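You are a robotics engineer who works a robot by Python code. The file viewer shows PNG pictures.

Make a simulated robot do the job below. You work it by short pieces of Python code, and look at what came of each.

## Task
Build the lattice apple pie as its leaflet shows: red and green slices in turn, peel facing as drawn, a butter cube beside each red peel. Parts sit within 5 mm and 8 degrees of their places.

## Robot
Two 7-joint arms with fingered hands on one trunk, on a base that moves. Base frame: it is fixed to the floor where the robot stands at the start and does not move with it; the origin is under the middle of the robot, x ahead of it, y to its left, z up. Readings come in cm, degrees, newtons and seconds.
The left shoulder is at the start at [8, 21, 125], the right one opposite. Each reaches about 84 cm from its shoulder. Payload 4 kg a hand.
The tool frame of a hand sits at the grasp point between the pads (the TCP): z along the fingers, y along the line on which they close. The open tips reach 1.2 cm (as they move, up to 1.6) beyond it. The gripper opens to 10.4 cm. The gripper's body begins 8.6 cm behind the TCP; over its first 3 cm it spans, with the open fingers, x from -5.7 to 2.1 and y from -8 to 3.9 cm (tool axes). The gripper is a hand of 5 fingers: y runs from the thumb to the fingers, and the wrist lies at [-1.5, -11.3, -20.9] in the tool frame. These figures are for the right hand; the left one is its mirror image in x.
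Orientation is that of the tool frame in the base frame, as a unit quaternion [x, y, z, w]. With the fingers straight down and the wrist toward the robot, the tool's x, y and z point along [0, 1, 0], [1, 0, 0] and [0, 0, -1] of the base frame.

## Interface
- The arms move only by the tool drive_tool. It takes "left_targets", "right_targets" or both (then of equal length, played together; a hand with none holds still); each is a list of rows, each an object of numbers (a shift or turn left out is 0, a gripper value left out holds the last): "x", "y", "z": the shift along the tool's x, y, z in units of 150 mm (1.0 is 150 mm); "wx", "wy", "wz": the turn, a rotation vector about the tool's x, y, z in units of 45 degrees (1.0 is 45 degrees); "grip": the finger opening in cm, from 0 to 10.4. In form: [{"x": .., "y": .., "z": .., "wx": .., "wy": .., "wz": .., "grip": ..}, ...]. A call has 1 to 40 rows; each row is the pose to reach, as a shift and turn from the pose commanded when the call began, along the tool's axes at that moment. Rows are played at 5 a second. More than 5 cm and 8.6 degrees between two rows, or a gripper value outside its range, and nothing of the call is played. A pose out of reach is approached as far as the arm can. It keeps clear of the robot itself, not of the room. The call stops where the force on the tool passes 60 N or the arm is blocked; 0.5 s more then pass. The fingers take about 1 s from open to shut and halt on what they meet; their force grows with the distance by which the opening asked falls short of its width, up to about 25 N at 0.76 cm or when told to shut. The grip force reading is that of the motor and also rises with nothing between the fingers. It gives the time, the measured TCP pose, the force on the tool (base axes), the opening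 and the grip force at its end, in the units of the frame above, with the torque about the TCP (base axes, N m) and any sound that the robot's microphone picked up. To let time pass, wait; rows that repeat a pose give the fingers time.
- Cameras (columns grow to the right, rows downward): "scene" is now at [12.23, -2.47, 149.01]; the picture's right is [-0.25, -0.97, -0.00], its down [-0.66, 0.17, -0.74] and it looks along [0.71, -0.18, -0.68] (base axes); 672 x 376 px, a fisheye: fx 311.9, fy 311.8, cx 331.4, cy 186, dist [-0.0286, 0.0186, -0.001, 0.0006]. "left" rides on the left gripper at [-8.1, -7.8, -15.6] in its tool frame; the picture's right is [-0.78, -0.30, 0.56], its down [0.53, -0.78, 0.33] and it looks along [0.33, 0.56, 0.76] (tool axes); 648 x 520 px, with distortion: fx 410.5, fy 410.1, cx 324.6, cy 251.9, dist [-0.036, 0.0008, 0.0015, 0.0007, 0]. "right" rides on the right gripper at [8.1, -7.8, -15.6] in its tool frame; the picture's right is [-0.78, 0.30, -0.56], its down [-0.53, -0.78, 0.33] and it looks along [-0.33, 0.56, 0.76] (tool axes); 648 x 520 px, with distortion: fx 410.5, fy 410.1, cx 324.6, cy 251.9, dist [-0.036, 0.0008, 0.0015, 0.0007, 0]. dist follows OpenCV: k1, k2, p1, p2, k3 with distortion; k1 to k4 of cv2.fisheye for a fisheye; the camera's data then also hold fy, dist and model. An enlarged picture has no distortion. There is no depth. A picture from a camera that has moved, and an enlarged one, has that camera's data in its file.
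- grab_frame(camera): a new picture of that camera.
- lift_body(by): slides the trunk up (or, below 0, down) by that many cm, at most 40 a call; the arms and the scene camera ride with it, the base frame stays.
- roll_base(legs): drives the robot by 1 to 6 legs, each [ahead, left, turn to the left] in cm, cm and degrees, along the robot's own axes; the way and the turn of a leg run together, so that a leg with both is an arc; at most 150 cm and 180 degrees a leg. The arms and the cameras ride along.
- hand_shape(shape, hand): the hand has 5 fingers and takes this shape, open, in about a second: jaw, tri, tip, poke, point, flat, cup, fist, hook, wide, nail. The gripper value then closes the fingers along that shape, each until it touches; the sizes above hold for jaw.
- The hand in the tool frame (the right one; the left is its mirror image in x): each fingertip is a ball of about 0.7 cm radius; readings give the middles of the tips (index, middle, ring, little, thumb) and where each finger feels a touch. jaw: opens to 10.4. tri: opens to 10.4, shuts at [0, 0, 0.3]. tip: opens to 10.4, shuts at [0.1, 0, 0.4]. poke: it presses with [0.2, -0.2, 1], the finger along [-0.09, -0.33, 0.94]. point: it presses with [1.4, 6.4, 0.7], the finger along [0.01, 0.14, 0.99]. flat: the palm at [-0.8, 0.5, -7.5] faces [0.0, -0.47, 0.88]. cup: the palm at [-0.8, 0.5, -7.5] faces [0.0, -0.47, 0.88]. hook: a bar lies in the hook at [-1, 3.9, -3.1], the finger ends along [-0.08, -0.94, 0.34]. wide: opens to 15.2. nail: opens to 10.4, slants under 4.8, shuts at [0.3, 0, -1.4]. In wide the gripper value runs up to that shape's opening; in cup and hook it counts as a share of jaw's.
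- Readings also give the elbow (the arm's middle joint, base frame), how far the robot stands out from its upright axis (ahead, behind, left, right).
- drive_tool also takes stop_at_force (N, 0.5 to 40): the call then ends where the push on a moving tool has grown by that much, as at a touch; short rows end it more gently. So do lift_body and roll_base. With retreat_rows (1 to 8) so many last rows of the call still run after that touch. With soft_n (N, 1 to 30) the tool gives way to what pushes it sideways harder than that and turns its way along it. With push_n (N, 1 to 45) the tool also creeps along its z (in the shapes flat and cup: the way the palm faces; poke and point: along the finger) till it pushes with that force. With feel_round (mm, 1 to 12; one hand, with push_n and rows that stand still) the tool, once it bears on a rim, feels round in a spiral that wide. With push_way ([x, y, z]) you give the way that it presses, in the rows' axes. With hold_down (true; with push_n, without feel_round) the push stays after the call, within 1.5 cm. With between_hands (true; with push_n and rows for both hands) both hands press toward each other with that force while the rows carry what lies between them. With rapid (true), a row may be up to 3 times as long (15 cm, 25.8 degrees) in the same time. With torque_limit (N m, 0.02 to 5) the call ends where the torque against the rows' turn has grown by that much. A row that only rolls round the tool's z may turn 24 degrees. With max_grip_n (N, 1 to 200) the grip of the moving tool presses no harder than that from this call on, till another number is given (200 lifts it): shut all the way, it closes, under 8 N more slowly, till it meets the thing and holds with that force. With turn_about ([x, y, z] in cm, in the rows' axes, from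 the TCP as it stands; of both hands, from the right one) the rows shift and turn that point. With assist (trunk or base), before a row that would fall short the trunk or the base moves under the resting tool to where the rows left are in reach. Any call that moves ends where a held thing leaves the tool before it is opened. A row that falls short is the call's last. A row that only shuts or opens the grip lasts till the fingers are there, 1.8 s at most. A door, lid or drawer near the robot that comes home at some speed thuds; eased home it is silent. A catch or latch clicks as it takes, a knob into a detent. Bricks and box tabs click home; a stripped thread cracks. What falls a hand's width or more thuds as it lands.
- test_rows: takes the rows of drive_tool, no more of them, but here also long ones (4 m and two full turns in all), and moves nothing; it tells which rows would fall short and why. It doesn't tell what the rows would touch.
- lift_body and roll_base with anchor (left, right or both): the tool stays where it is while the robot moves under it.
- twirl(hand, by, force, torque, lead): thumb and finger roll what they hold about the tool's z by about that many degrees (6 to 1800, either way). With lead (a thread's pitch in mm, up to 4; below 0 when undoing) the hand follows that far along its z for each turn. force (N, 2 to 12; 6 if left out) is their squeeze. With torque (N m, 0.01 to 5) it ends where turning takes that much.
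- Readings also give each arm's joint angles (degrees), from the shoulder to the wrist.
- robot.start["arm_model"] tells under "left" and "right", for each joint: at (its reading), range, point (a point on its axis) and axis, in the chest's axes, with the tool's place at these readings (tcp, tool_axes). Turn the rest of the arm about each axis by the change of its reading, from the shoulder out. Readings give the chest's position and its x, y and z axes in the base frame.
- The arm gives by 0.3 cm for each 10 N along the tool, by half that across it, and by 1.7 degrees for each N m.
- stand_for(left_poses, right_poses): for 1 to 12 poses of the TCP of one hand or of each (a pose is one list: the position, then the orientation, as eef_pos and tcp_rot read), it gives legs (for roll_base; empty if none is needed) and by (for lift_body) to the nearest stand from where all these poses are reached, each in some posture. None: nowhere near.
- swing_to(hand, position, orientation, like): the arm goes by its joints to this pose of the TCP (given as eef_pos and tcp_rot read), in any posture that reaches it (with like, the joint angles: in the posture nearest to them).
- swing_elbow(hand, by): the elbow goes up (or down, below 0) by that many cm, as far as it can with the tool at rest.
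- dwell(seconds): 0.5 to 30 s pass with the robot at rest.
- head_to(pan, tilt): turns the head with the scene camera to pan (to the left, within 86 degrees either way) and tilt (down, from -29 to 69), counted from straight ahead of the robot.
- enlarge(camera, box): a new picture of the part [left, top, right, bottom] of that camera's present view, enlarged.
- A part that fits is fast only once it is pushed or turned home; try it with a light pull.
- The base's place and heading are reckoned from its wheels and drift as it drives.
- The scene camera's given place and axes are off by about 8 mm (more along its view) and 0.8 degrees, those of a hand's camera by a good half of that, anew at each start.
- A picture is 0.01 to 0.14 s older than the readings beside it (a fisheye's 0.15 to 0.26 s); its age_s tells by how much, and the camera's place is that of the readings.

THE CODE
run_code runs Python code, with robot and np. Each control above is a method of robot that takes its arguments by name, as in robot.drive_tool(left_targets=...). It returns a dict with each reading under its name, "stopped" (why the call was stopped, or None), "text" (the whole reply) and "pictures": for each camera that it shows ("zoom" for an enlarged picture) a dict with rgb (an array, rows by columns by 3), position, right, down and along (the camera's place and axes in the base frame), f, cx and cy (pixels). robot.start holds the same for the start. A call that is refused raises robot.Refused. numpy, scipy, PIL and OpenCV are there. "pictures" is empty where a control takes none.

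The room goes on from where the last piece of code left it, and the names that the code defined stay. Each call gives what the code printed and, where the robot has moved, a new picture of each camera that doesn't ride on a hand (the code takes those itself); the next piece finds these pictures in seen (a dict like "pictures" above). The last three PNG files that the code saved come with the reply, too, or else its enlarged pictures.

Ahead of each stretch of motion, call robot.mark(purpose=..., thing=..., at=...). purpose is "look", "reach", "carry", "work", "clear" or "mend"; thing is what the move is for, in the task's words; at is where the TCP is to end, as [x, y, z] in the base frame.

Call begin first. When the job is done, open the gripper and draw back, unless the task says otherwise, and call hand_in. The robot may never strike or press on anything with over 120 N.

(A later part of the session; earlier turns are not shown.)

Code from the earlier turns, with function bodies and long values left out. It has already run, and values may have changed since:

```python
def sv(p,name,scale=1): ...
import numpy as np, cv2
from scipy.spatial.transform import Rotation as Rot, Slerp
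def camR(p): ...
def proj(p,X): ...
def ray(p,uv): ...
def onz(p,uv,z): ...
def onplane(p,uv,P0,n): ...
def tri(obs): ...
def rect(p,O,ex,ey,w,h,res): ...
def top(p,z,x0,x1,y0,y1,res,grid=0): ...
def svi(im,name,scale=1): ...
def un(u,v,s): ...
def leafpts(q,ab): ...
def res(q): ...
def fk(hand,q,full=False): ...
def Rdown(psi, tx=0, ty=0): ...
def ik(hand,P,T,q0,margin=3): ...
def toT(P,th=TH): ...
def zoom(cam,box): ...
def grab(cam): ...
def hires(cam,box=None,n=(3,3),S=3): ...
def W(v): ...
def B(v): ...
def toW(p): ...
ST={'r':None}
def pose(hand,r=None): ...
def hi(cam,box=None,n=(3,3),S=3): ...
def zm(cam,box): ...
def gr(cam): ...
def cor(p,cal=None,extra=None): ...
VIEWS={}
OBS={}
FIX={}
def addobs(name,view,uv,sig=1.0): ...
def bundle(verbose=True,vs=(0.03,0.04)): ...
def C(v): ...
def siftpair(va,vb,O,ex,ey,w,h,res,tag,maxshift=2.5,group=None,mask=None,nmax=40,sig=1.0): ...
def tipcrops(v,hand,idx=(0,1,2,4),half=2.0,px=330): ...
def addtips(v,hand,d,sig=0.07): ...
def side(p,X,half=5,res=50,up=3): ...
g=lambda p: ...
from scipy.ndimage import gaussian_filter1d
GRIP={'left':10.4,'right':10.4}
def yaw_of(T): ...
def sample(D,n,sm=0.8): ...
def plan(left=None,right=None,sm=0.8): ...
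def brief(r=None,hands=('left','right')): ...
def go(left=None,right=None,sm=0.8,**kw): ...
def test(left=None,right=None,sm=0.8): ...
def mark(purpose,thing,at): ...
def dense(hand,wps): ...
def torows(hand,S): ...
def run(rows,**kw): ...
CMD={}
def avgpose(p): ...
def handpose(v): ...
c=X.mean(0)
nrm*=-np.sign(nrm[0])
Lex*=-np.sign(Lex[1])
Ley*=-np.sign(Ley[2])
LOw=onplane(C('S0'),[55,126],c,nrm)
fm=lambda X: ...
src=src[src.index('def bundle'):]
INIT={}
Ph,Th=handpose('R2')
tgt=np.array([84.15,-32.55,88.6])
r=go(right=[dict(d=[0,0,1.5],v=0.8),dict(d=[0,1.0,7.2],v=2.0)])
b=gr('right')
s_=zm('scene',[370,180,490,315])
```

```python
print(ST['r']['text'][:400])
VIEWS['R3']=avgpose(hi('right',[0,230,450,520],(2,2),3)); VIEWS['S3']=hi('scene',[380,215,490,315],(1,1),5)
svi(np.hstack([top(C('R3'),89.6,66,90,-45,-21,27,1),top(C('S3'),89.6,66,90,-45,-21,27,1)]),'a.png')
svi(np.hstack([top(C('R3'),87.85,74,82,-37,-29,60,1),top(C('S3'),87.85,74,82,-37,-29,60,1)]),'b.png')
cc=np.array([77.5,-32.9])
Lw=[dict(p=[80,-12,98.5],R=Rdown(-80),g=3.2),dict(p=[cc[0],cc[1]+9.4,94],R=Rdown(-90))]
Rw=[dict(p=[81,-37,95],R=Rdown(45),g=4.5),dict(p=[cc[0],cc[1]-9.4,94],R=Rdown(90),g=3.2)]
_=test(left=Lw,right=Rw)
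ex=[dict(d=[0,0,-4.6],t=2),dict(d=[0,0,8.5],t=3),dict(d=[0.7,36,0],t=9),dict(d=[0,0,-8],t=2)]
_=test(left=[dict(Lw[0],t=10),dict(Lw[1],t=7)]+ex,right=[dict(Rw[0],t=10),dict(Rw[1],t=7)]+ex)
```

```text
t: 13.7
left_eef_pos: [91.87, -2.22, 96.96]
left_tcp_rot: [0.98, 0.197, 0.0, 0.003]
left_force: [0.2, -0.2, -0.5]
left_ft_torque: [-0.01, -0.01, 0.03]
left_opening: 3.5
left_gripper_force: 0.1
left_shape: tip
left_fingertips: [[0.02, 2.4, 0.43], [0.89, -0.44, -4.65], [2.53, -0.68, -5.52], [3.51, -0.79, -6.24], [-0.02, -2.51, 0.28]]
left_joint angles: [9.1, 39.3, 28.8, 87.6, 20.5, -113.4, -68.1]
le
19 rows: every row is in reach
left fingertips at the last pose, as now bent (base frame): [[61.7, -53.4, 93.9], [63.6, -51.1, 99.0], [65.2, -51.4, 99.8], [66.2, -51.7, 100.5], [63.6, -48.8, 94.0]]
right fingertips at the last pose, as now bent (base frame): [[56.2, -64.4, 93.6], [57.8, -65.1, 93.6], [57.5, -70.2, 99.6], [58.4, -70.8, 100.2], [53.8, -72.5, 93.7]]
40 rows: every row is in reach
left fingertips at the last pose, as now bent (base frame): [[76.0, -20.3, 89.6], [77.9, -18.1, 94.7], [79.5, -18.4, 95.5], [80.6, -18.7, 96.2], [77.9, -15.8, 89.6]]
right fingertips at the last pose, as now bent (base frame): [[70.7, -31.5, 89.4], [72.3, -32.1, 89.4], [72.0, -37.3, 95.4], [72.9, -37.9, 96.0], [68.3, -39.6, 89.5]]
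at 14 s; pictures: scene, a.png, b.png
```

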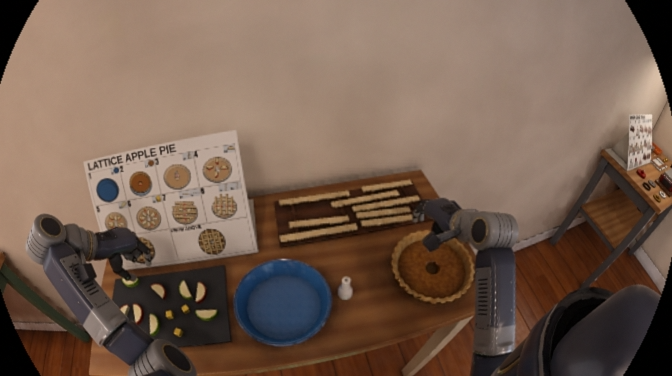

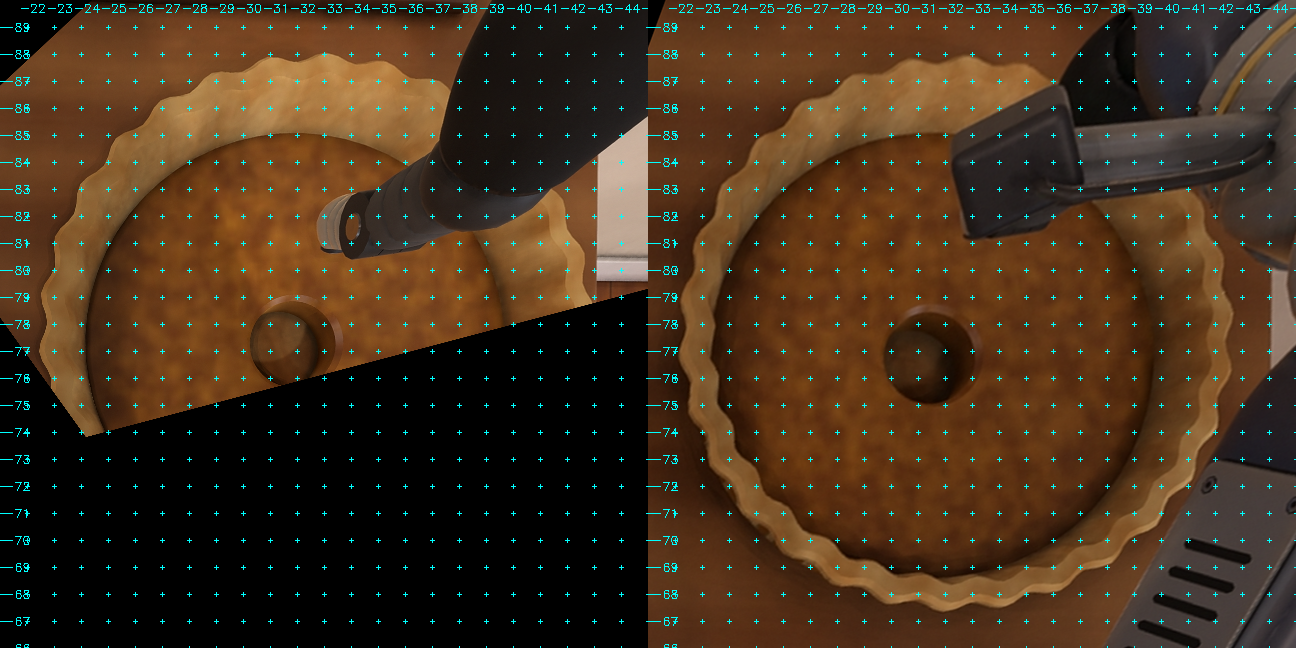

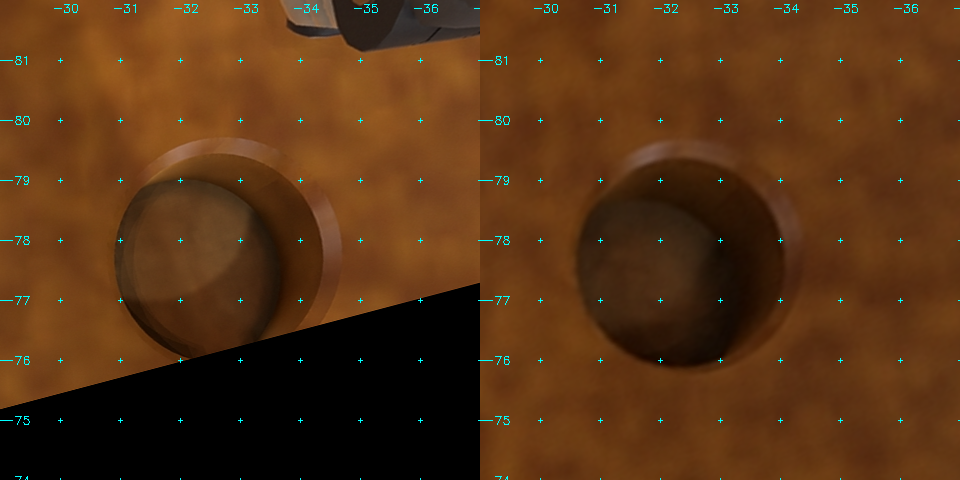

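```python
cc=np.array([77.75,-32.55])
Lw=[dict(p=[80,-12,98.5],R=Rdown(-80),g=3.2),dict(p=[cc[0],cc[1]+9.4,93],R=Rdown(-90))]
Rw=[dict(p=[81,-37,95],R=Rdown(45),g=4.5),dict(p=[cc[0],cc[1]-9.4,93],R=Rdown(90),g=3.2)]
mark('mend','pie crust',[cc[0],cc[1]-9.4,89.35])
r=go(left=Lw,right=Rw)
a=gr('left'); b=gr('right'); svi(np.hstack([a['rgb'],b['rgb']]),'a.png'); s_=zm('scene',[350,170,510,320]); svi(s_['rgb'],'b.png',1.4)
```

```text
t 18.8 stopped: None []
left [ 77.48 -22.79  93.3 ] yaw -89.8 z-axis [ 0.1 -0.3] F [ 0.87  0.25 -0.4 ] open 3.15 grip 0.1 q [-46.7, 48.3, 5.9, 59.1, 22.5, -81.1, -46.0] elbow [ 58.   7. 104.]
   tips [[-0.09, 2.33, 0.41], [0.89, -0.44, -4.65], [-0.04, -2.48, 0.27]] {}
right [ 77.78 -41.94  93.03] yaw 89.8 z-axis [-0.1 -0.1] F [ 0.11 -0.28 -0.3 ] open 3.27 grip 0.1 q [69.1, 61.2, -61.1, 58.3, 86.4, -107.3, -103.3] elbow [ 50. -44. 110.]
   tips [[0.74, 2.34, 0.43], [-0.9, 2.26, 0.32], [-0.02, -2.42, 0.38]] {}
   meas-cmd [-0.27  0.36  0.3 ] [-0.34 -0.07  0.24]
   meas-cmd [0.03 0.01 0.03] [-0.13  0.09 -0.23]
at 19 s; pictures: scene, a.png, b.png
```

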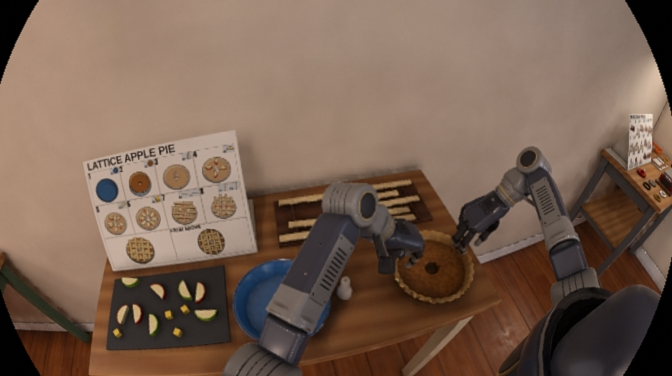

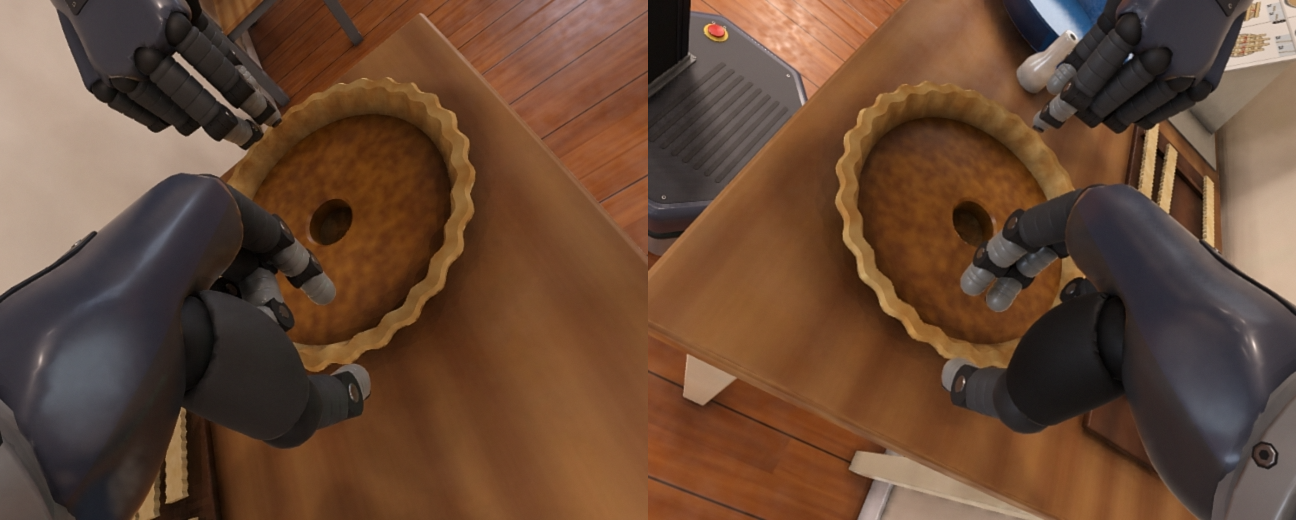

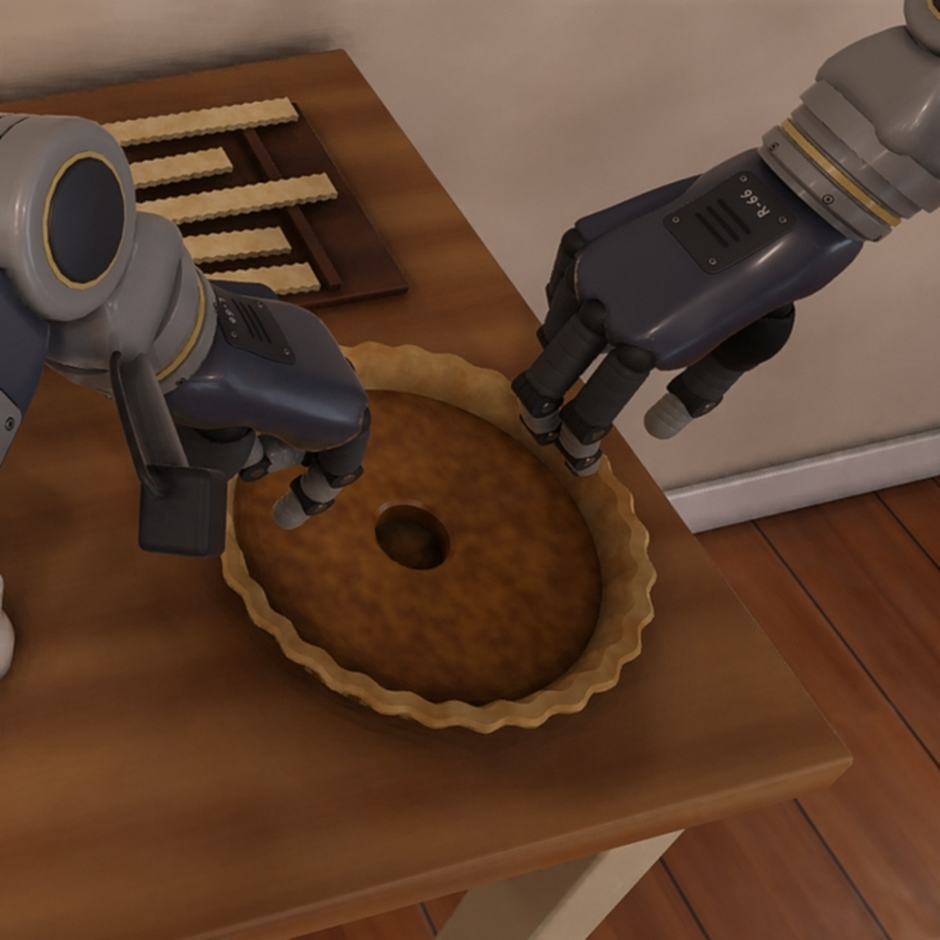

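```python
VIEWS['L4']=avgpose(hi('left',[180,0,648,460],(3,3),3)); VIEWS['R4']=avgpose(hi('right',[150,0,648,460],(3,3),3))
VIEWS['S4']=hi('scene',[365,165,515,315],(2,2),5); VIEWS['S4b']=hi('scene',[85,130,280,355],(2,2),5)
fm=lambda X:(np.hypot(X[...,0]-77.75,X[...,1]+32.55)<7.5)&(np.hypot(X[...,0]-77.75,X[...,1]+32.55)>2.6)
for va,vb in (('L4','R4'),('L4','S4'),('R4','S4'),('R3','L4'),('R3','R4'),('R3','S3'),('S3','L4')): print(va,vb,siftpair(va,vb,[90,-23,87.85],[0,-1,0],[-1,0,0],22,22,20,'fill',1.0,group='fill0',mask=fm,nmax=20,sig=2))
for va,vb in (('L2','S4b'),('L1','S4b')): print(va,vb,siftpair(va,vb,LOw,Lex,Ley,42,30,30,'leaf',1.5,nmax=20))
PT=bundle(2)
print(handpose('L4')[0],handpose('R4')[0])
svi(np.hstack([top(C('L4'),89.6,66,90,-45,-21,27,1),top(C('R4'),89.6,66,90,-45,-21,27,1)]),'a.png')
a,_=tipcrops('L4','left',(0,4),3,430); b,_=tipcrops('R4','right',(0,4),3,430); c_,_=tipcrops('S4','right',(0,4),3,430); d_,_=tipcrops('S4','left',(0,4),3,430)
svi(np.vstack([a,b]),'b.png'); svi(np.vstack([d_,c_]),'c.png')
```

```text
L4 R4 (25, 20, array([-0.56, -0.08]))
L4 S4 (47, 20, array([-0.29, -0.19]))
R4 S4 (33, 20, array([ 0.25, -0.11]))
R3 L4 0
R3 R4 (9, 9, array([-0.52,  0.16]))
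R3 S3 (42, 20, array([-0.28,  0.03]))
S3 L4 (41, 20, array([0.33, 0.2 ]))
L2 S4b (413, 20, array([-0.19,  0.06]))
L1 S4b (598, 20, array([ 0.08, -0.15]))
left [-0.46 -0.03  0.27 -0.24 -0.58 -0.07] sd [0.07 0.08 0.08 0.11 0.12 0.09]
right [-0.36 -0.26 -0.89  0.08  0.07  0.21] sd [0.07 0.07 0.08 0.12 0.11 0.09]
scene [-0.61  0.21 -0.31  0.21  0.11  0.49] sd [0.15 0.14 0.09 0.11 0.12 0.07]
odo [ 0.21 -0.61 -0.61] cost 120.0 n 921 heights {'fill0': (np.float64(88.02), np.float64(0.1)), 'striptop': (np.float64(87.87), np.float64(0.11))}
L0 125 rms px 0.08 [-0.02 -0.03 -0.05 -0.04  0.01  0.01]
L1 149 rms px 0.07 [ 0.06 -0.03  0.01  0.   -0.04 -0.02]
L2 95 rms px 0.05 [-0.06 -0.02  0.04  0.    0.01  0.01]
L4 60 rms px 0.26 [-0.    0.07  0.02  0.03 -0.    0.  ]
R0 104 rms px 0.07 [ 0.01  0.01 -0.03 -0.   -0.01  0.02]
R1 74 rms px 0.24 [ 0.07 -0.01 -0.    0.   -0.01  0.01]
R2 44 rms px 0.20 [-0.01 -0.06  0.03 -0.02  0.01 -0.  ]
R3 29 rms px 0.17 [-0.08 -0.   -0.04 -0.    0.02 -0.  ]
R4 49 rms px 0.32 [-0.01  0.06 -0.01  0.02  0.   -0.01]
S0 100 rms px 0.10 [-0.02  0.    0.02  0.01  0.02 -0.01]
S1 81 rms px 0.31 [-0.03  0.02 -0.01  0.01  0.01 -0.01]
S1b 75 rms px 0.09 [ 0.01  0.   -0.06 -0.    0.03  0.03]
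S2 100 rms px 0.15 [ 0.02  0.   -0.    0.   -0.02 -0.04]
S2b 50 rms px 0.30 [-0.03 -0.01  0.02 -0.01  0.03 -0.  ]
S3 40 rms px 0.45 [ 0.04  0.   -0.01  0.01 -0.04  0.01]
S4 40 rms px 0.35 [ 0.03 -0.   -0.01 -0.   -0.03  0.01]
S4b 40 rms px 0.11 [-0.01 -0.01  0.04 -0.01 -0.02  0.02]
[ 77.44 -22.77  93.19] [ 77.73 -41.89  92.99]
at 19 s; pictures: a.png, b.png, c.png
```

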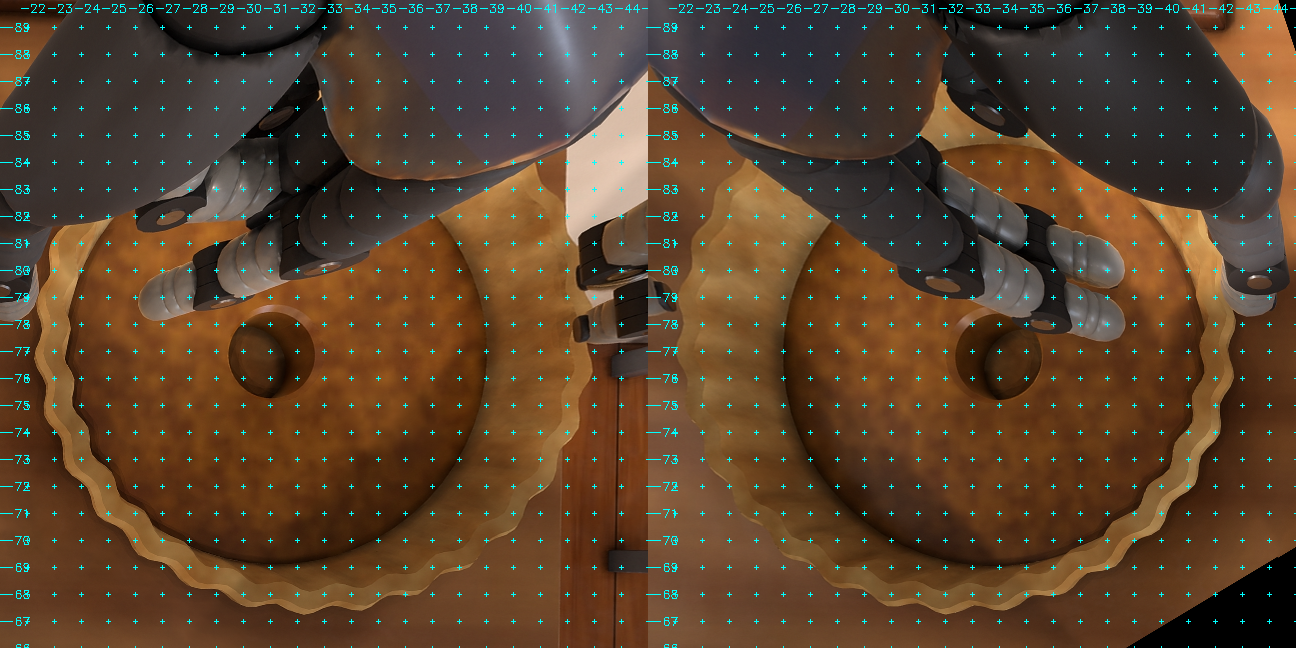

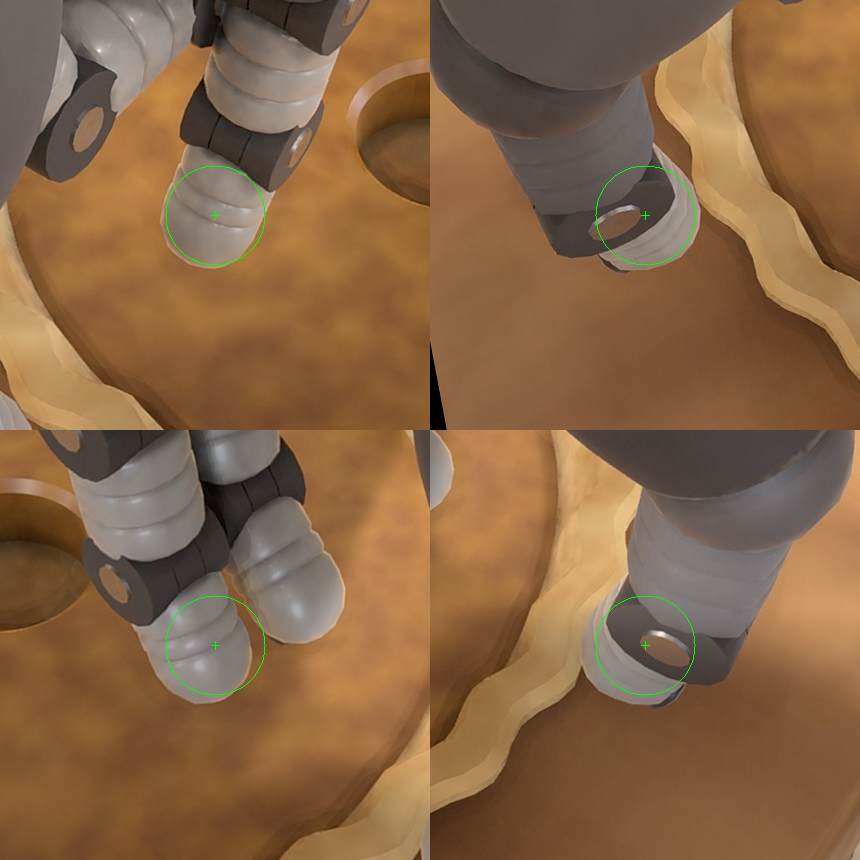

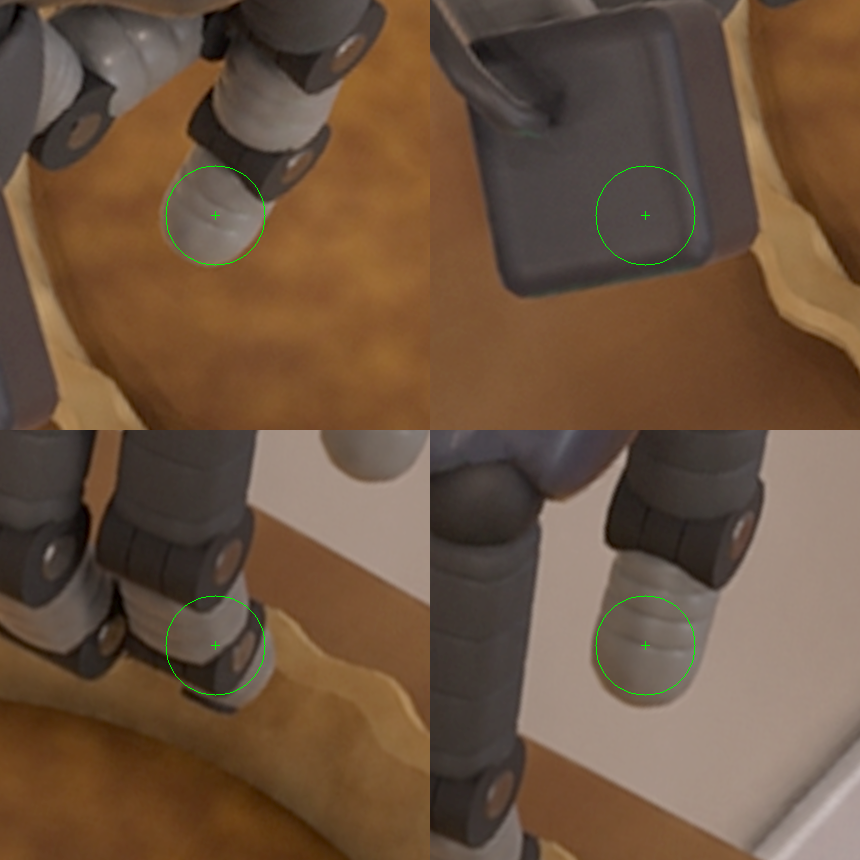

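```python
def addgrip(rows,g,hands=None):
    for k,rw in rows.items():
        l=dict(rw[-1])
        if hands is None or k.split('_')[0] in hands: l['grip']=g
        rw.append(l)
    return rows
PL,_=handpose('L4'); PR,_=handpose('R4')
mark('mend','pie crust',[77.65,-41.92,89.5])
rows=plan(left=[dict(d=np.array([77.65,-23.18,89.5])-PL,v=1.4)],right=[dict(d=np.array([77.65,-41.92,89.5])-PR,v=1.4)])
r=run(addgrip(rows,0.0),max_grip_n=20)
a=gr('left'); b=gr('right'); svi(np.hstack([a['rgb'],b['rgb']]),'a.png')
```

```text
t 22.2 stopped: None []
left [ 77.88 -23.24  89.7 ] yaw -89.8 z-axis [ 0.1 -0.4] F [ 0.43 -2.09  1.2 ] open 0.37 grip 19.2 q [-46.6, 47.1, 5.9, 53.9, 23.3, -75.1, -48.7] elbow [ 57.   8. 103.]
   tips [[-0.29, 0.79, 0.55], [0.89, -0.43, -5.4], [0.03, -1.21, 0.1]] {'left_touch': [[-0.14, 0.53, 0.54], None, None, None, [-0.15, -0.68, 0.34]]}
right [ 77.69 -41.93  89.53] yaw 89.8 z-axis [-0.2  0.2] F [0.28 2.71 0.3 ] open 0.86 grip 19.8 q [68.4, 58.6, -62.0, 54.8, 84.1, -104.6, -107.2] elbow [ 51. -43. 108.]
   tips [[1.02, 0.98, 0.39], [-0.86, 1.22, 0.25], [0.06, -1.19, 0.21]] {'right_touch': [[1.01, 0.71, 0.6], [-1.31, 0.91, 0.95], None, None, [0.02, -0.63, 0.07]]}
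   meas-cmd [-0.08  0.32  0.39] [-0.45 -0.09  0.24]
   meas-cmd [0.02 0.05 0.02] [ 0.2   0.16 -0.23]
at 22 s; pictures: scene, a.png
```

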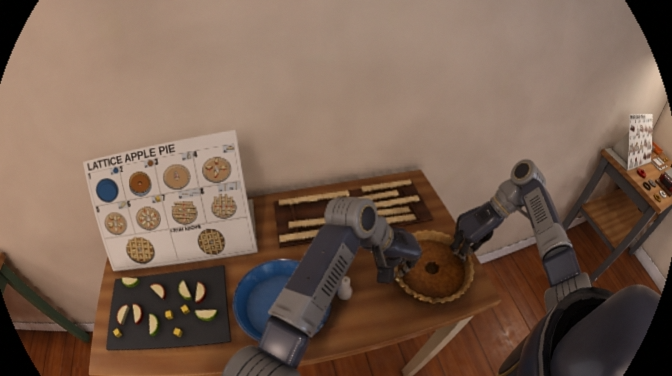

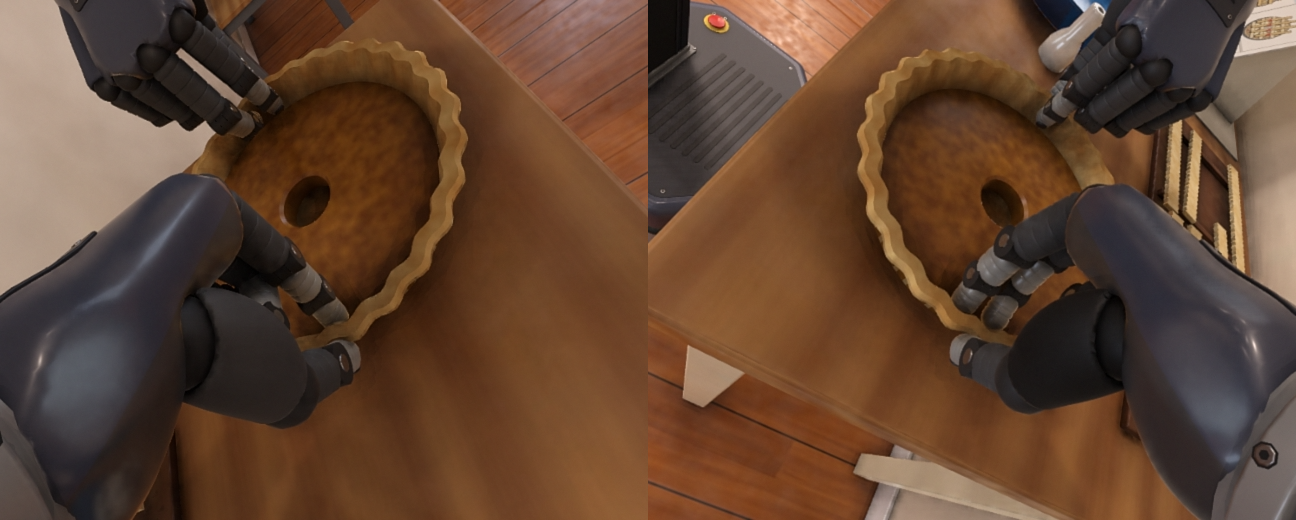

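```python
mark('mend','pie crust',[77.7,-23.2,89.2])
P0,T0=CMD['left']; S=[(P0,T0,1.6),(P0+[-0.05,0,-0.25],T0,1.6),(P0+[-0.1,0,-0.5],T0,1.6),(P0+[-0.1,0,-0.5],T0,0.0)]
r=run({'left_targets':torows('left',S)},max_grip_n=20); brief(r,['right'])
```

```text
t 24.6 stopped: None []
left [ 77.85 -23.44  89.4 ] yaw -89.8 z-axis [ 0.2 -0.5] F [ 1.13 -2.99  3.6 ] open 0.56 grip 17.3 q [-46.7, 47.0, 5.8, 53.4, 23.4, -74.4, -48.9] elbow [ 57.   7. 103.]
   tips [[-0.1, 1.03, 0.52], [0.93, -0.41, -4.84], [0.02, -1.55, 0.34]] {'left_touch': [[-0.15, 0.89, 0.94], None, None, None, [-0.04, -0.87, -0.02]]}
   meas-cmd [-0.01  0.12  0.59] [-0.54 -0.22  0.24]
   cmd reset
t 24.6 stopped: None []
right [ 77.58 -41.99  89.51] yaw 89.8 z-axis [-0.   0.2] F [1.08 1.31 1.4 ] open 0.83 grip 20.4 q [68.3, 58.6, -61.9, 54.6, 84.1, -104.5, -107.3] elbow [ 51. -43. 108.]
   tips [[1.02, 0.98, 0.39], [-0.86, 1.22, 0.25], [0.06, -1.19, 0.21]] {'right_touch': [[1.03, 0.57, 0.61], [-1.25, 0.9, 0.98], None, None, [-0.03, -0.67, 0.15]]}
at 25 s; pictures: scene
```

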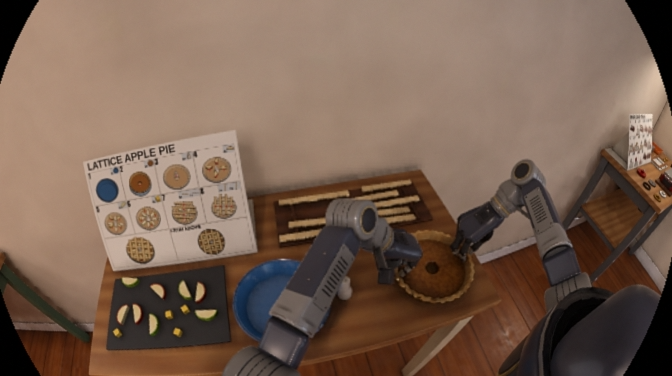

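```python
mark('carry','pie crust',[78.2,-6.4,90.2])
r=go(left=[dict(d=[0,0,1.5],t=2),dict(d=[0.05,0.5,7.3],t=4)],right=[dict(d=[0,0,1.3],t=2),dict(d=[0.05,0.5,7.3],t=4)])
a=gr('left'); b=gr('right'); svi(np.hstack([a['rgb'],b['rgb']]),'a.png')
```

```text
t 27.5 stopped: None []
left [ 77.96 -22.95  97.8 ] yaw -89.8 z-axis [ 0.1 -0.3] F [-0.11  0.28 -2.1 ] open 0.53 grip 19.2 q [-46.2, 52.6, 5.1, 61.1, 22.3, -86.7, -43.2] elbow [ 59.   7. 105.]
   tips [[-0.26, 0.92, 0.36], [0.73, -0.17, -5.87], [0.02, -1.19, 0.26]] {'left_touch': [[-0.06, 0.5, 0.53], None, None, None, [-0.07, -0.71, -0.1]]}
right [ 77.71 -41.36  98.17] yaw 89.8 z-axis [-0.   0.1] F [ 0.04 -0.09 -3.1 ] open 0.74 grip 20.2 q [72.1, 70.8, -69.7, 62.2, 100.4, -105.4, -97.7] elbow [ 50. -47. 114.]
   tips [[1.02, 0.98, 0.39], [-0.82, 1.23, 0.3], [-0.02, -1.12, 0.29]] {'right_touch': [[1.06, 0.56, 0.65], [-1.18, 0.83, 0.91], None, None, [-0.01, -0.71, 0.23]]}
   meas-cmd [ 0.06 -0.01 -0.4 ] [-0.34 -0.07  0.24]
   meas-cmd [-0.01  0.12  0.06] [ 0.11  0.02 -0.23]
at 27 s; pictures: scene, a.png
```

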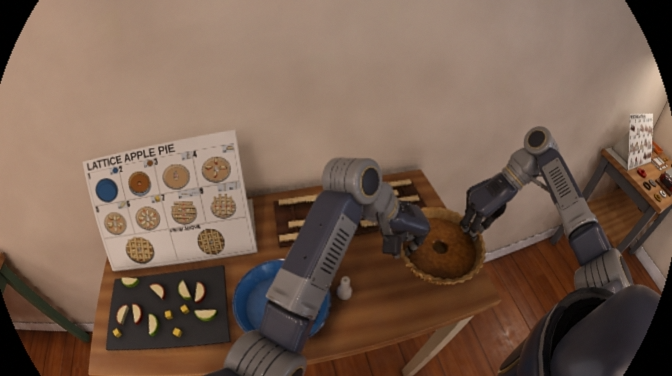

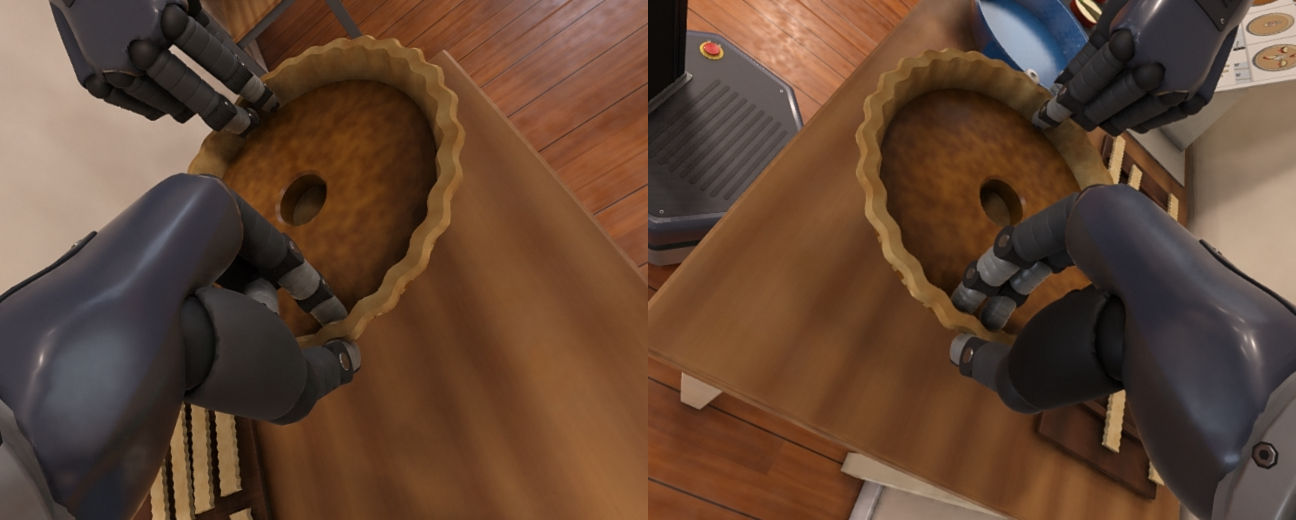

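```python
def circfit(xy):
    A=np.c_[2*xy,np.ones(len(xy))]; s=np.linalg.lstsq(A,(xy**2).sum(1),rcond=None)[0]; c=s[:2]; return c,np.sqrt(s[2]+c@c)
def ring(p,c,z,r0,r1,fun,angs=np.arange(0,360,3),sign=-1):
    rs=np.arange(r0,r1,0.02); a=np.radians(angs)
    X=np.stack([c[0]+np.cos(a)[:,None]*rs,c[1]+np.sin(a)[:,None]*rs,np.full((len(a),len(rs)),z)],-1)
    uv=proj(p,X).astype(np.float32); im=cv2.remap(np.asarray(p['rgb']).astype(np.float32),uv[...,0],uv[...,1],cv2.INTER_LINEAR)
    f=gaussian_filter1d(fun(im),2,axis=1,order=1)*sign; k=f.argmax(1); ok=(im.sum(-1).min(1)>5)
    xy=X[np.arange(len(a)),k,:2][ok]; st=f.max(1)[ok]; xy=xy[st>0.35*np.percentile(st,75)]; keep=np.ones(len(xy),bool)
    for it in range(6):
        cc_,R=circfit(xy[keep]); e=np.linalg.norm(xy-cc_,axis=1)-R; keep=abs(e)<max(0.04,2*np.median(abs(e)))
    return cc_,round(R,3),keep.sum(),round(np.std(e[keep]),3)
blue=lambda im:(im[...,2]-im[...,0])/(im.sum(-1)+10)
for v in ('S2','R0','S1'):
    for z in (89.2,89.4,89.6): print(v,z,ring(C(v),[78.2,3.0],z,10.0,11.2,blue))
a=avgpose(a); b=avgpose(b)
svi(np.hstack([top(C(a),96.6,66,90,-44,-20,27,1),top(C(b),96.6,66,90,-44,-20,27,1)]),'a.png')
```

```text
S2 89.2 (array([78.07,  2.91]), np.float64(10.614), np.int64(119), np.float64(0.015))
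S2 89.4 (array([77.97,  2.9 ]), np.float64(10.579), np.int64(120), np.float64(0.015))
S2 89.6 (array([77.86,  2.89]), np.float64(10.544), np.int64(119), np.float64(0.014))
R0 89.2 (array([78.24,  3.03]), np.float64(10.641), np.int64(100), np.float64(0.018))
R0 89.4 (array([78.08,  2.97]), np.float64(10.593), np.int64(99), np.float64(0.017))
R0 89.6 (array([77.9 ,  2.91]), np.float64(10.531), np.int64(96), np.float64(0.017))
S1 89.2 (array([78.14,  2.94]), np.float64(10.594), np.int64(87), np.float64(0.012))
S1 89.4 (array([78.04,  2.93]), np.float64(10.557), np.int64(86), np.float64(0.013))
S1 89.6 (array([77.94,  2.92]), np.float64(10.524), np.int64(85), np.float64(0.012))
at 27 s; pictures: a.png
```

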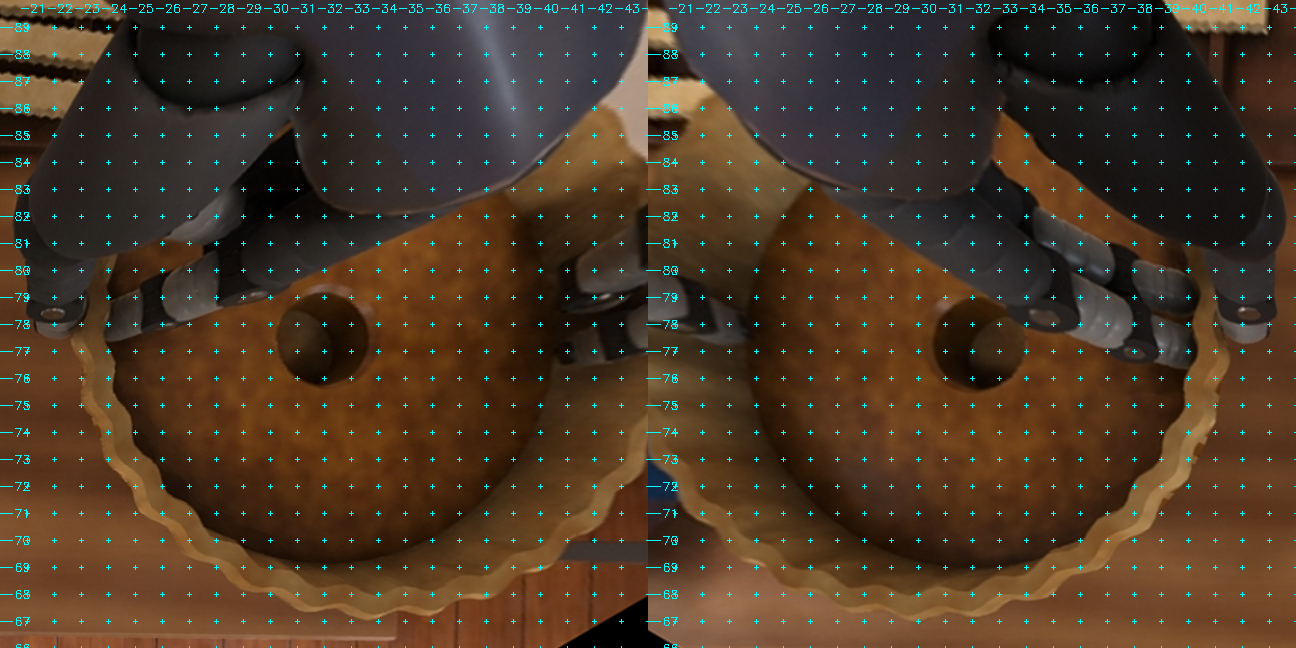

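```python
def croppt(v,hand,i,uv,half=3,px=430):
    _,info=tipcrops(v,hand,(i,),half,px); X,O,ex,ey,res=info[0]; p=C(v); return p,proj(p,O+uv[0]/res*ex+uv[1]/res*ey)
P,T=handpose('R4')
X,e=tri([croppt('R4','right',4,(236,218)),croppt('S4','right',4,(312,95))]); print('thumb IP pin',T.T@(X-P),e)
X,e=tri([croppt('R4','right',0,(115,153)),croppt('S4','right',0,(243,225))]); print('index DIP pin',T.T@(X-P),e)
X,e=tri([croppt('R4','right',0,(66,8)),croppt('S4','right',0,(229,135))]); print('index PIP pin',T.T@(X-P),e)
# side view of the right hand on its own plane x=0
def sideview(v,hand,x=0,res=45,y=(-9,7),z=(-11,3),Ph=None):
    p=C(v); P,T=Ph or pose(hand,p['r']); im=rect(p,P+T@[x,y[0],z[0]],T[:,1],T[:,2],y[1]-y[0],z[1]-z[0],res).copy()
    im=np.clip(255*(im/255.)**0.65,0,255).astype(np.uint8)
    for a in range(int(y[0]),int(y[1])):
        cv2.putText(im,str(a),(int((a-y[0])*res)-4,10),0,0.4,(0,255,255),1)
        for b in range(int(z[0]),int(z[1])): cv2.drawMarker(im,(int((a-y[0])*res),int((b-z[0])*res)),(0,255,255),cv2.MARKER_CROSS,5,1)
    for b in range(int(z[0]),int(z[1])): cv2.putText(im,str(b),(2,int((b-z[0])*res)+4),0,0.4,(0,255,255),1)
    return im
svi(np.hstack([sideview('S4','right',0,Ph=(P,T)),sideview('R4','right',0,Ph=(P,T))]),'a.png')
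```

```text
thumb IP pin [ 0.92 -3.43 -1.76] [0.04 0.04]
index DIP pin [ 1.76  3.11 -0.91] [0.03 0.03]
index PIP pin [ 1.94  3.63 -3.29] [0. 0.]
at 27 s; pictures: a.png
```

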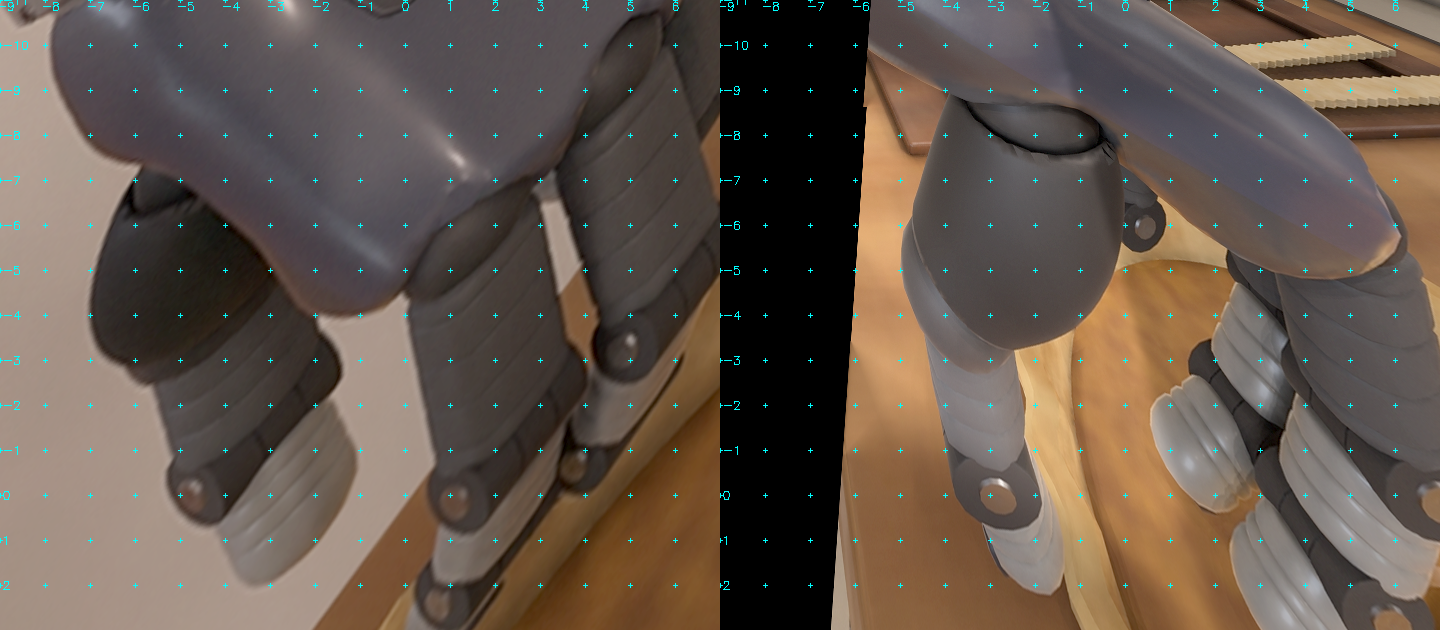

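```python
def both(c0,wps,sm=0.9):
    CMD['obj']=(np.asarray(c0,float),np.eye(3)); GRIP['obj']=0
    D=dense('obj',wps); n=int(np.ceil(D[0][-1]+3*sm)); S=sample(D,n,sm); rows={}
    for h in ('left','right'):
        P0,T0=CMD[h]; rows[h+'_targets']=torows(h,[(P+R@(P0-CMD['obj'][0]),R@T0,None) for P,R,_ in S])
    return rows
Rz=lambda a:Rot.from_euler('z',a,degrees=True).as_matrix()
for h in ('left','right'):
    Pm,Tm=pose(h); CMD[h]=(Pm,Rot.from_matrix([CMD[h][1],Tm]).mean().as_matrix())
for ang in (-16,16):
    rows=both([77.6,-32.1,96.3],[dict(p=[78,2.92,96.4],R=Rz(ang),v=2.8),dict(d=[0,0,-7.8],v=1.6)])
    print(ang,robot.test_rows(**rows)['text'])
    for h in ('left','right'):
        q=np.array(ST['r'][h+'_joint angles'],float); P0,T0=CMD[h]
        for s in np.linspace(0,1,4)[1:]:
            P=np.array([77.6,-32.1,96.3])*(1-s)+s*np.array([78,2.92,88.6])+Rz(ang*s)@(P0-[77.6,-32.1,96.3]); T=Rz(ang*s)@T0
            ch=W(ST['r']['chest position']); q,e=ik(h,P-ch,T,q)
        print(h,q,e)
```

```text
-16 every row is in reach
left fingertips at the last pose, as now bent (base frame): [[78.3, -20.6, 89.7], [79.8, -20.3, 96.0], [81.3, -21.2, 96.7], [82.3, -21.8, 97.2], [79.8, -19.1, 89.8]]
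right fingertips at the last pose, as now bent (base frame): [[67.3, -33.1, 89.9], [69.0, -34.1, 89.9], [69.2, -36.4, 96.9], [70.1, -37.2, 97.4], [66.8, -35.4, 90.0]]
left [   7.62   33.42  -13.18   77.78   47.6  -112.    -84.76] 0.0001095804622430183
right [ 56.71  42.41 -85.22 105.16  64.47 -73.29 -34.04] 4.860129463580419e-05
16 every row is in reach
left fingertips at the last pose, as now bent (base frame): [[74.1, -18.8, 89.7], [75.2, -17.8, 96.0], [77.0, -17.7, 96.7], [78.2, -17.7, 97.2], [74.6, -16.7, 89.8]]
right fingertips at the last pose, as now bent (base frame): [[71.4, -35.3, 89.9], [73.3, -35.3, 89.9], [74.7, -37.1, 96.9], [75.9, -37.3, 97.4], [72.1, -37.5, 90.0]]
left [ -19.69   14.55   23.4   104.44   31.71 -106.19  -65.08] 1.947021265559464e-05
right [ 36.99  57.47 -78.07  78.4   90.68 -80.58 -70.86] 1.671013586661568e-05
at 27 s; pictures: scene
```

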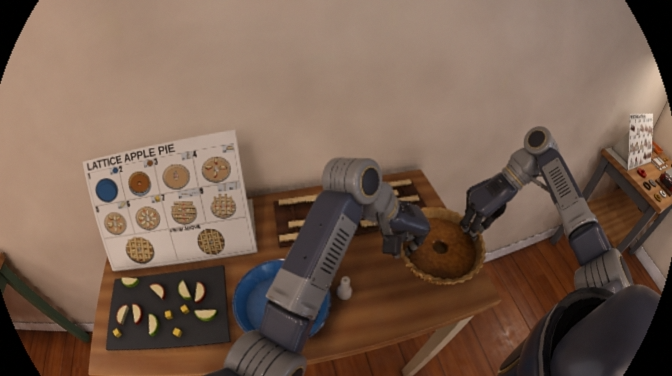

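```python
mark('carry','pie crust',[80.5,-6.0,90.3])
rows=both([77.6,-32.1,96.3],[dict(p=[78,2.92,96.5],R=Rz(16),v=2.8),dict(d=[0,0,-5.8],v=1.6)])
r=run(rows)
a=avgpose(gr('left')); b=avgpose(gr('right')); svi(np.hstack([a['rgb'],b['rgb']]),'a.png'); s_=zm('scene',[215,225,365,365]); svi(s_['rgb'],'b.png',1.3)
```

```text
t 31.7 stopped: None []
left [75.62 12.13 92.24] yaw -73.7 z-axis [ 0.2 -0.3] F [ 0.8  -3.24 -2.2 ] open 0.48 grip 20.2 q [-2.8, 14.7, 4.8, 107.4, 36.4, -107.0, -59.6] elbow [49. 23. 96.]
   tips [[-0.26, 0.92, 0.36], [0.73, -0.17, -5.87], [-0.09, -1.04, 0.28]] {'left_touch': [[-0.18, 0.57, 0.63], None, None, None, [-0.1, -0.62, -0.07]]}
right [80.72 -5.84 92.47] yaw 106.0 z-axis [-0.1  0.2] F [-0.62  3.32 -2.3 ] open 0.75 grip 20.3 q [37.0, 59.9, -77.8, 80.3, 92.5, -81.2, -69.0] elbow [ 63. -36. 110.]
   tips [[0.85, 1.14, 0.42], [-0.82, 1.23, 0.3], [-0.02, -1.08, 0.19]] {'right_touch': [[0.94, 0.8, 0.6], [-1.23, 0.85, 0.96], None, None, [-0.13, -0.63, 0.21]]}
   meas-cmd [-0.2   0.32  0.04] [-0.13 -0.14  0.19]
   meas-cmd [ 0.06  0.1  -0.1 ] [0.17 0.05 0.08]
at 32 s; pictures: scene, a.png, b.png
```

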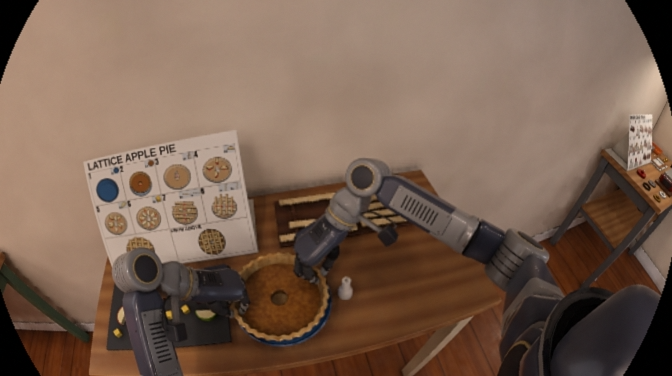

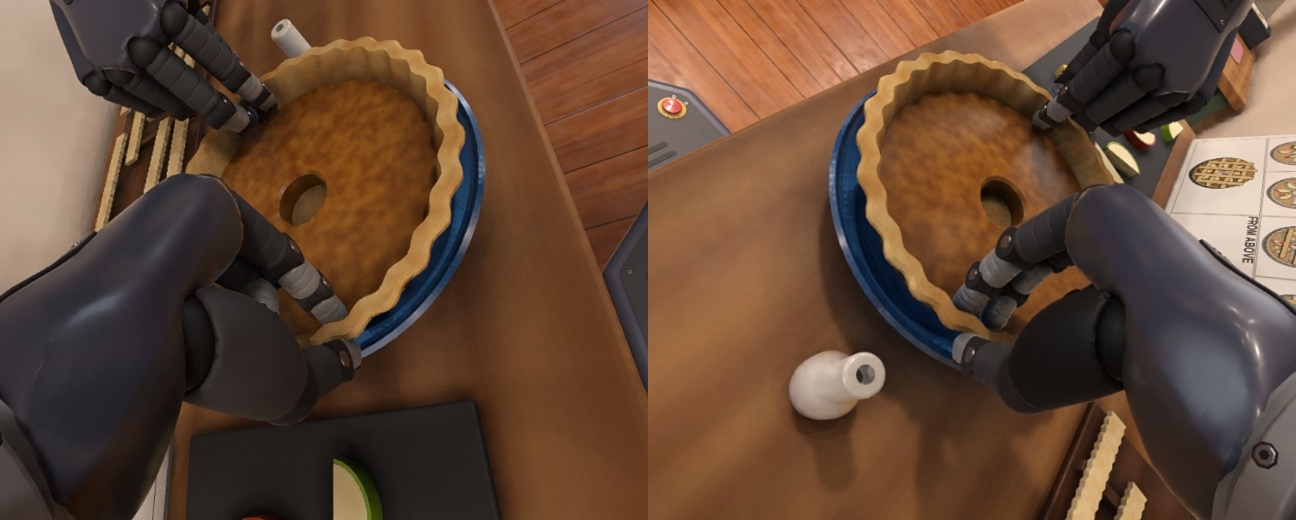

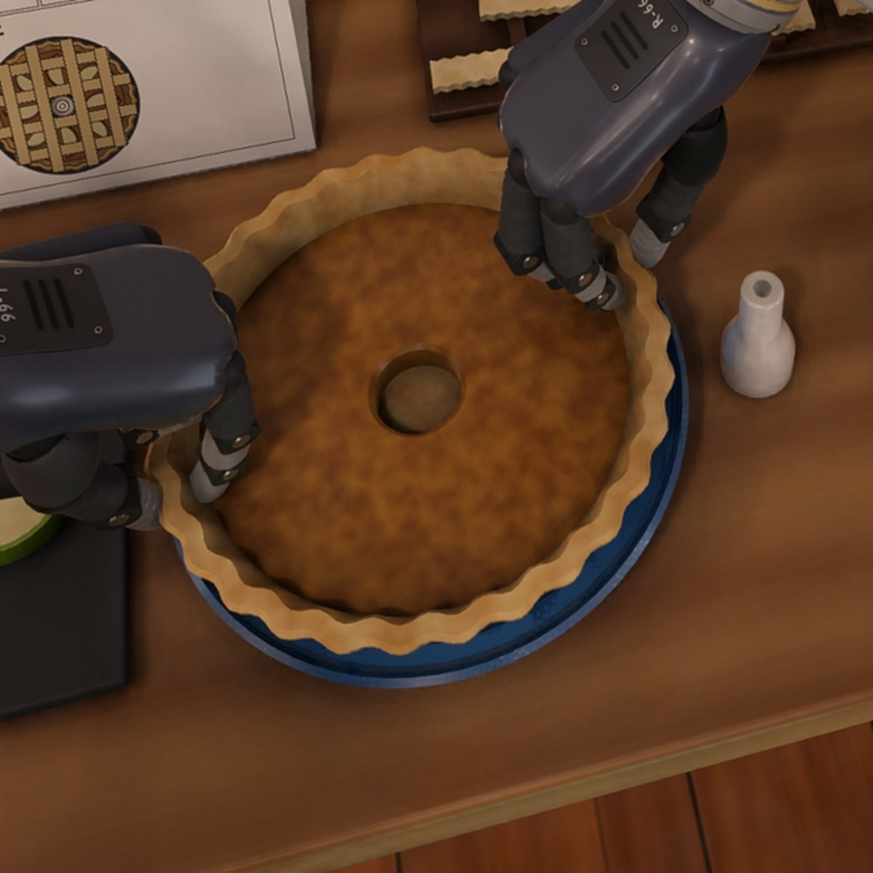

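```python
print('dish',ring(C(s_),[78,2.9],89.5,10.2,11.0,blue,np.arange(130,270,2)),ring(C(a),[78,2.9],89.5,10.2,11.0,blue,np.arange(115,190,2)))
svi(np.hstack([top(C(p),90.5,74,82,-1,7,54,1) for p in (a,b,s_)]),'a.png')
svi(top(C(s_),92.3,66,90,-9,15,36,1),'b.png')
```

```text
dish (array([77.95,  2.91]), np.float64(10.556), np.int64(65), np.float64(0.009)) (array([78.11,  2.52]), np.float64(10.708), np.int64(38), np.float64(0.012))
at 32 s; pictures: a.png, b.png
```

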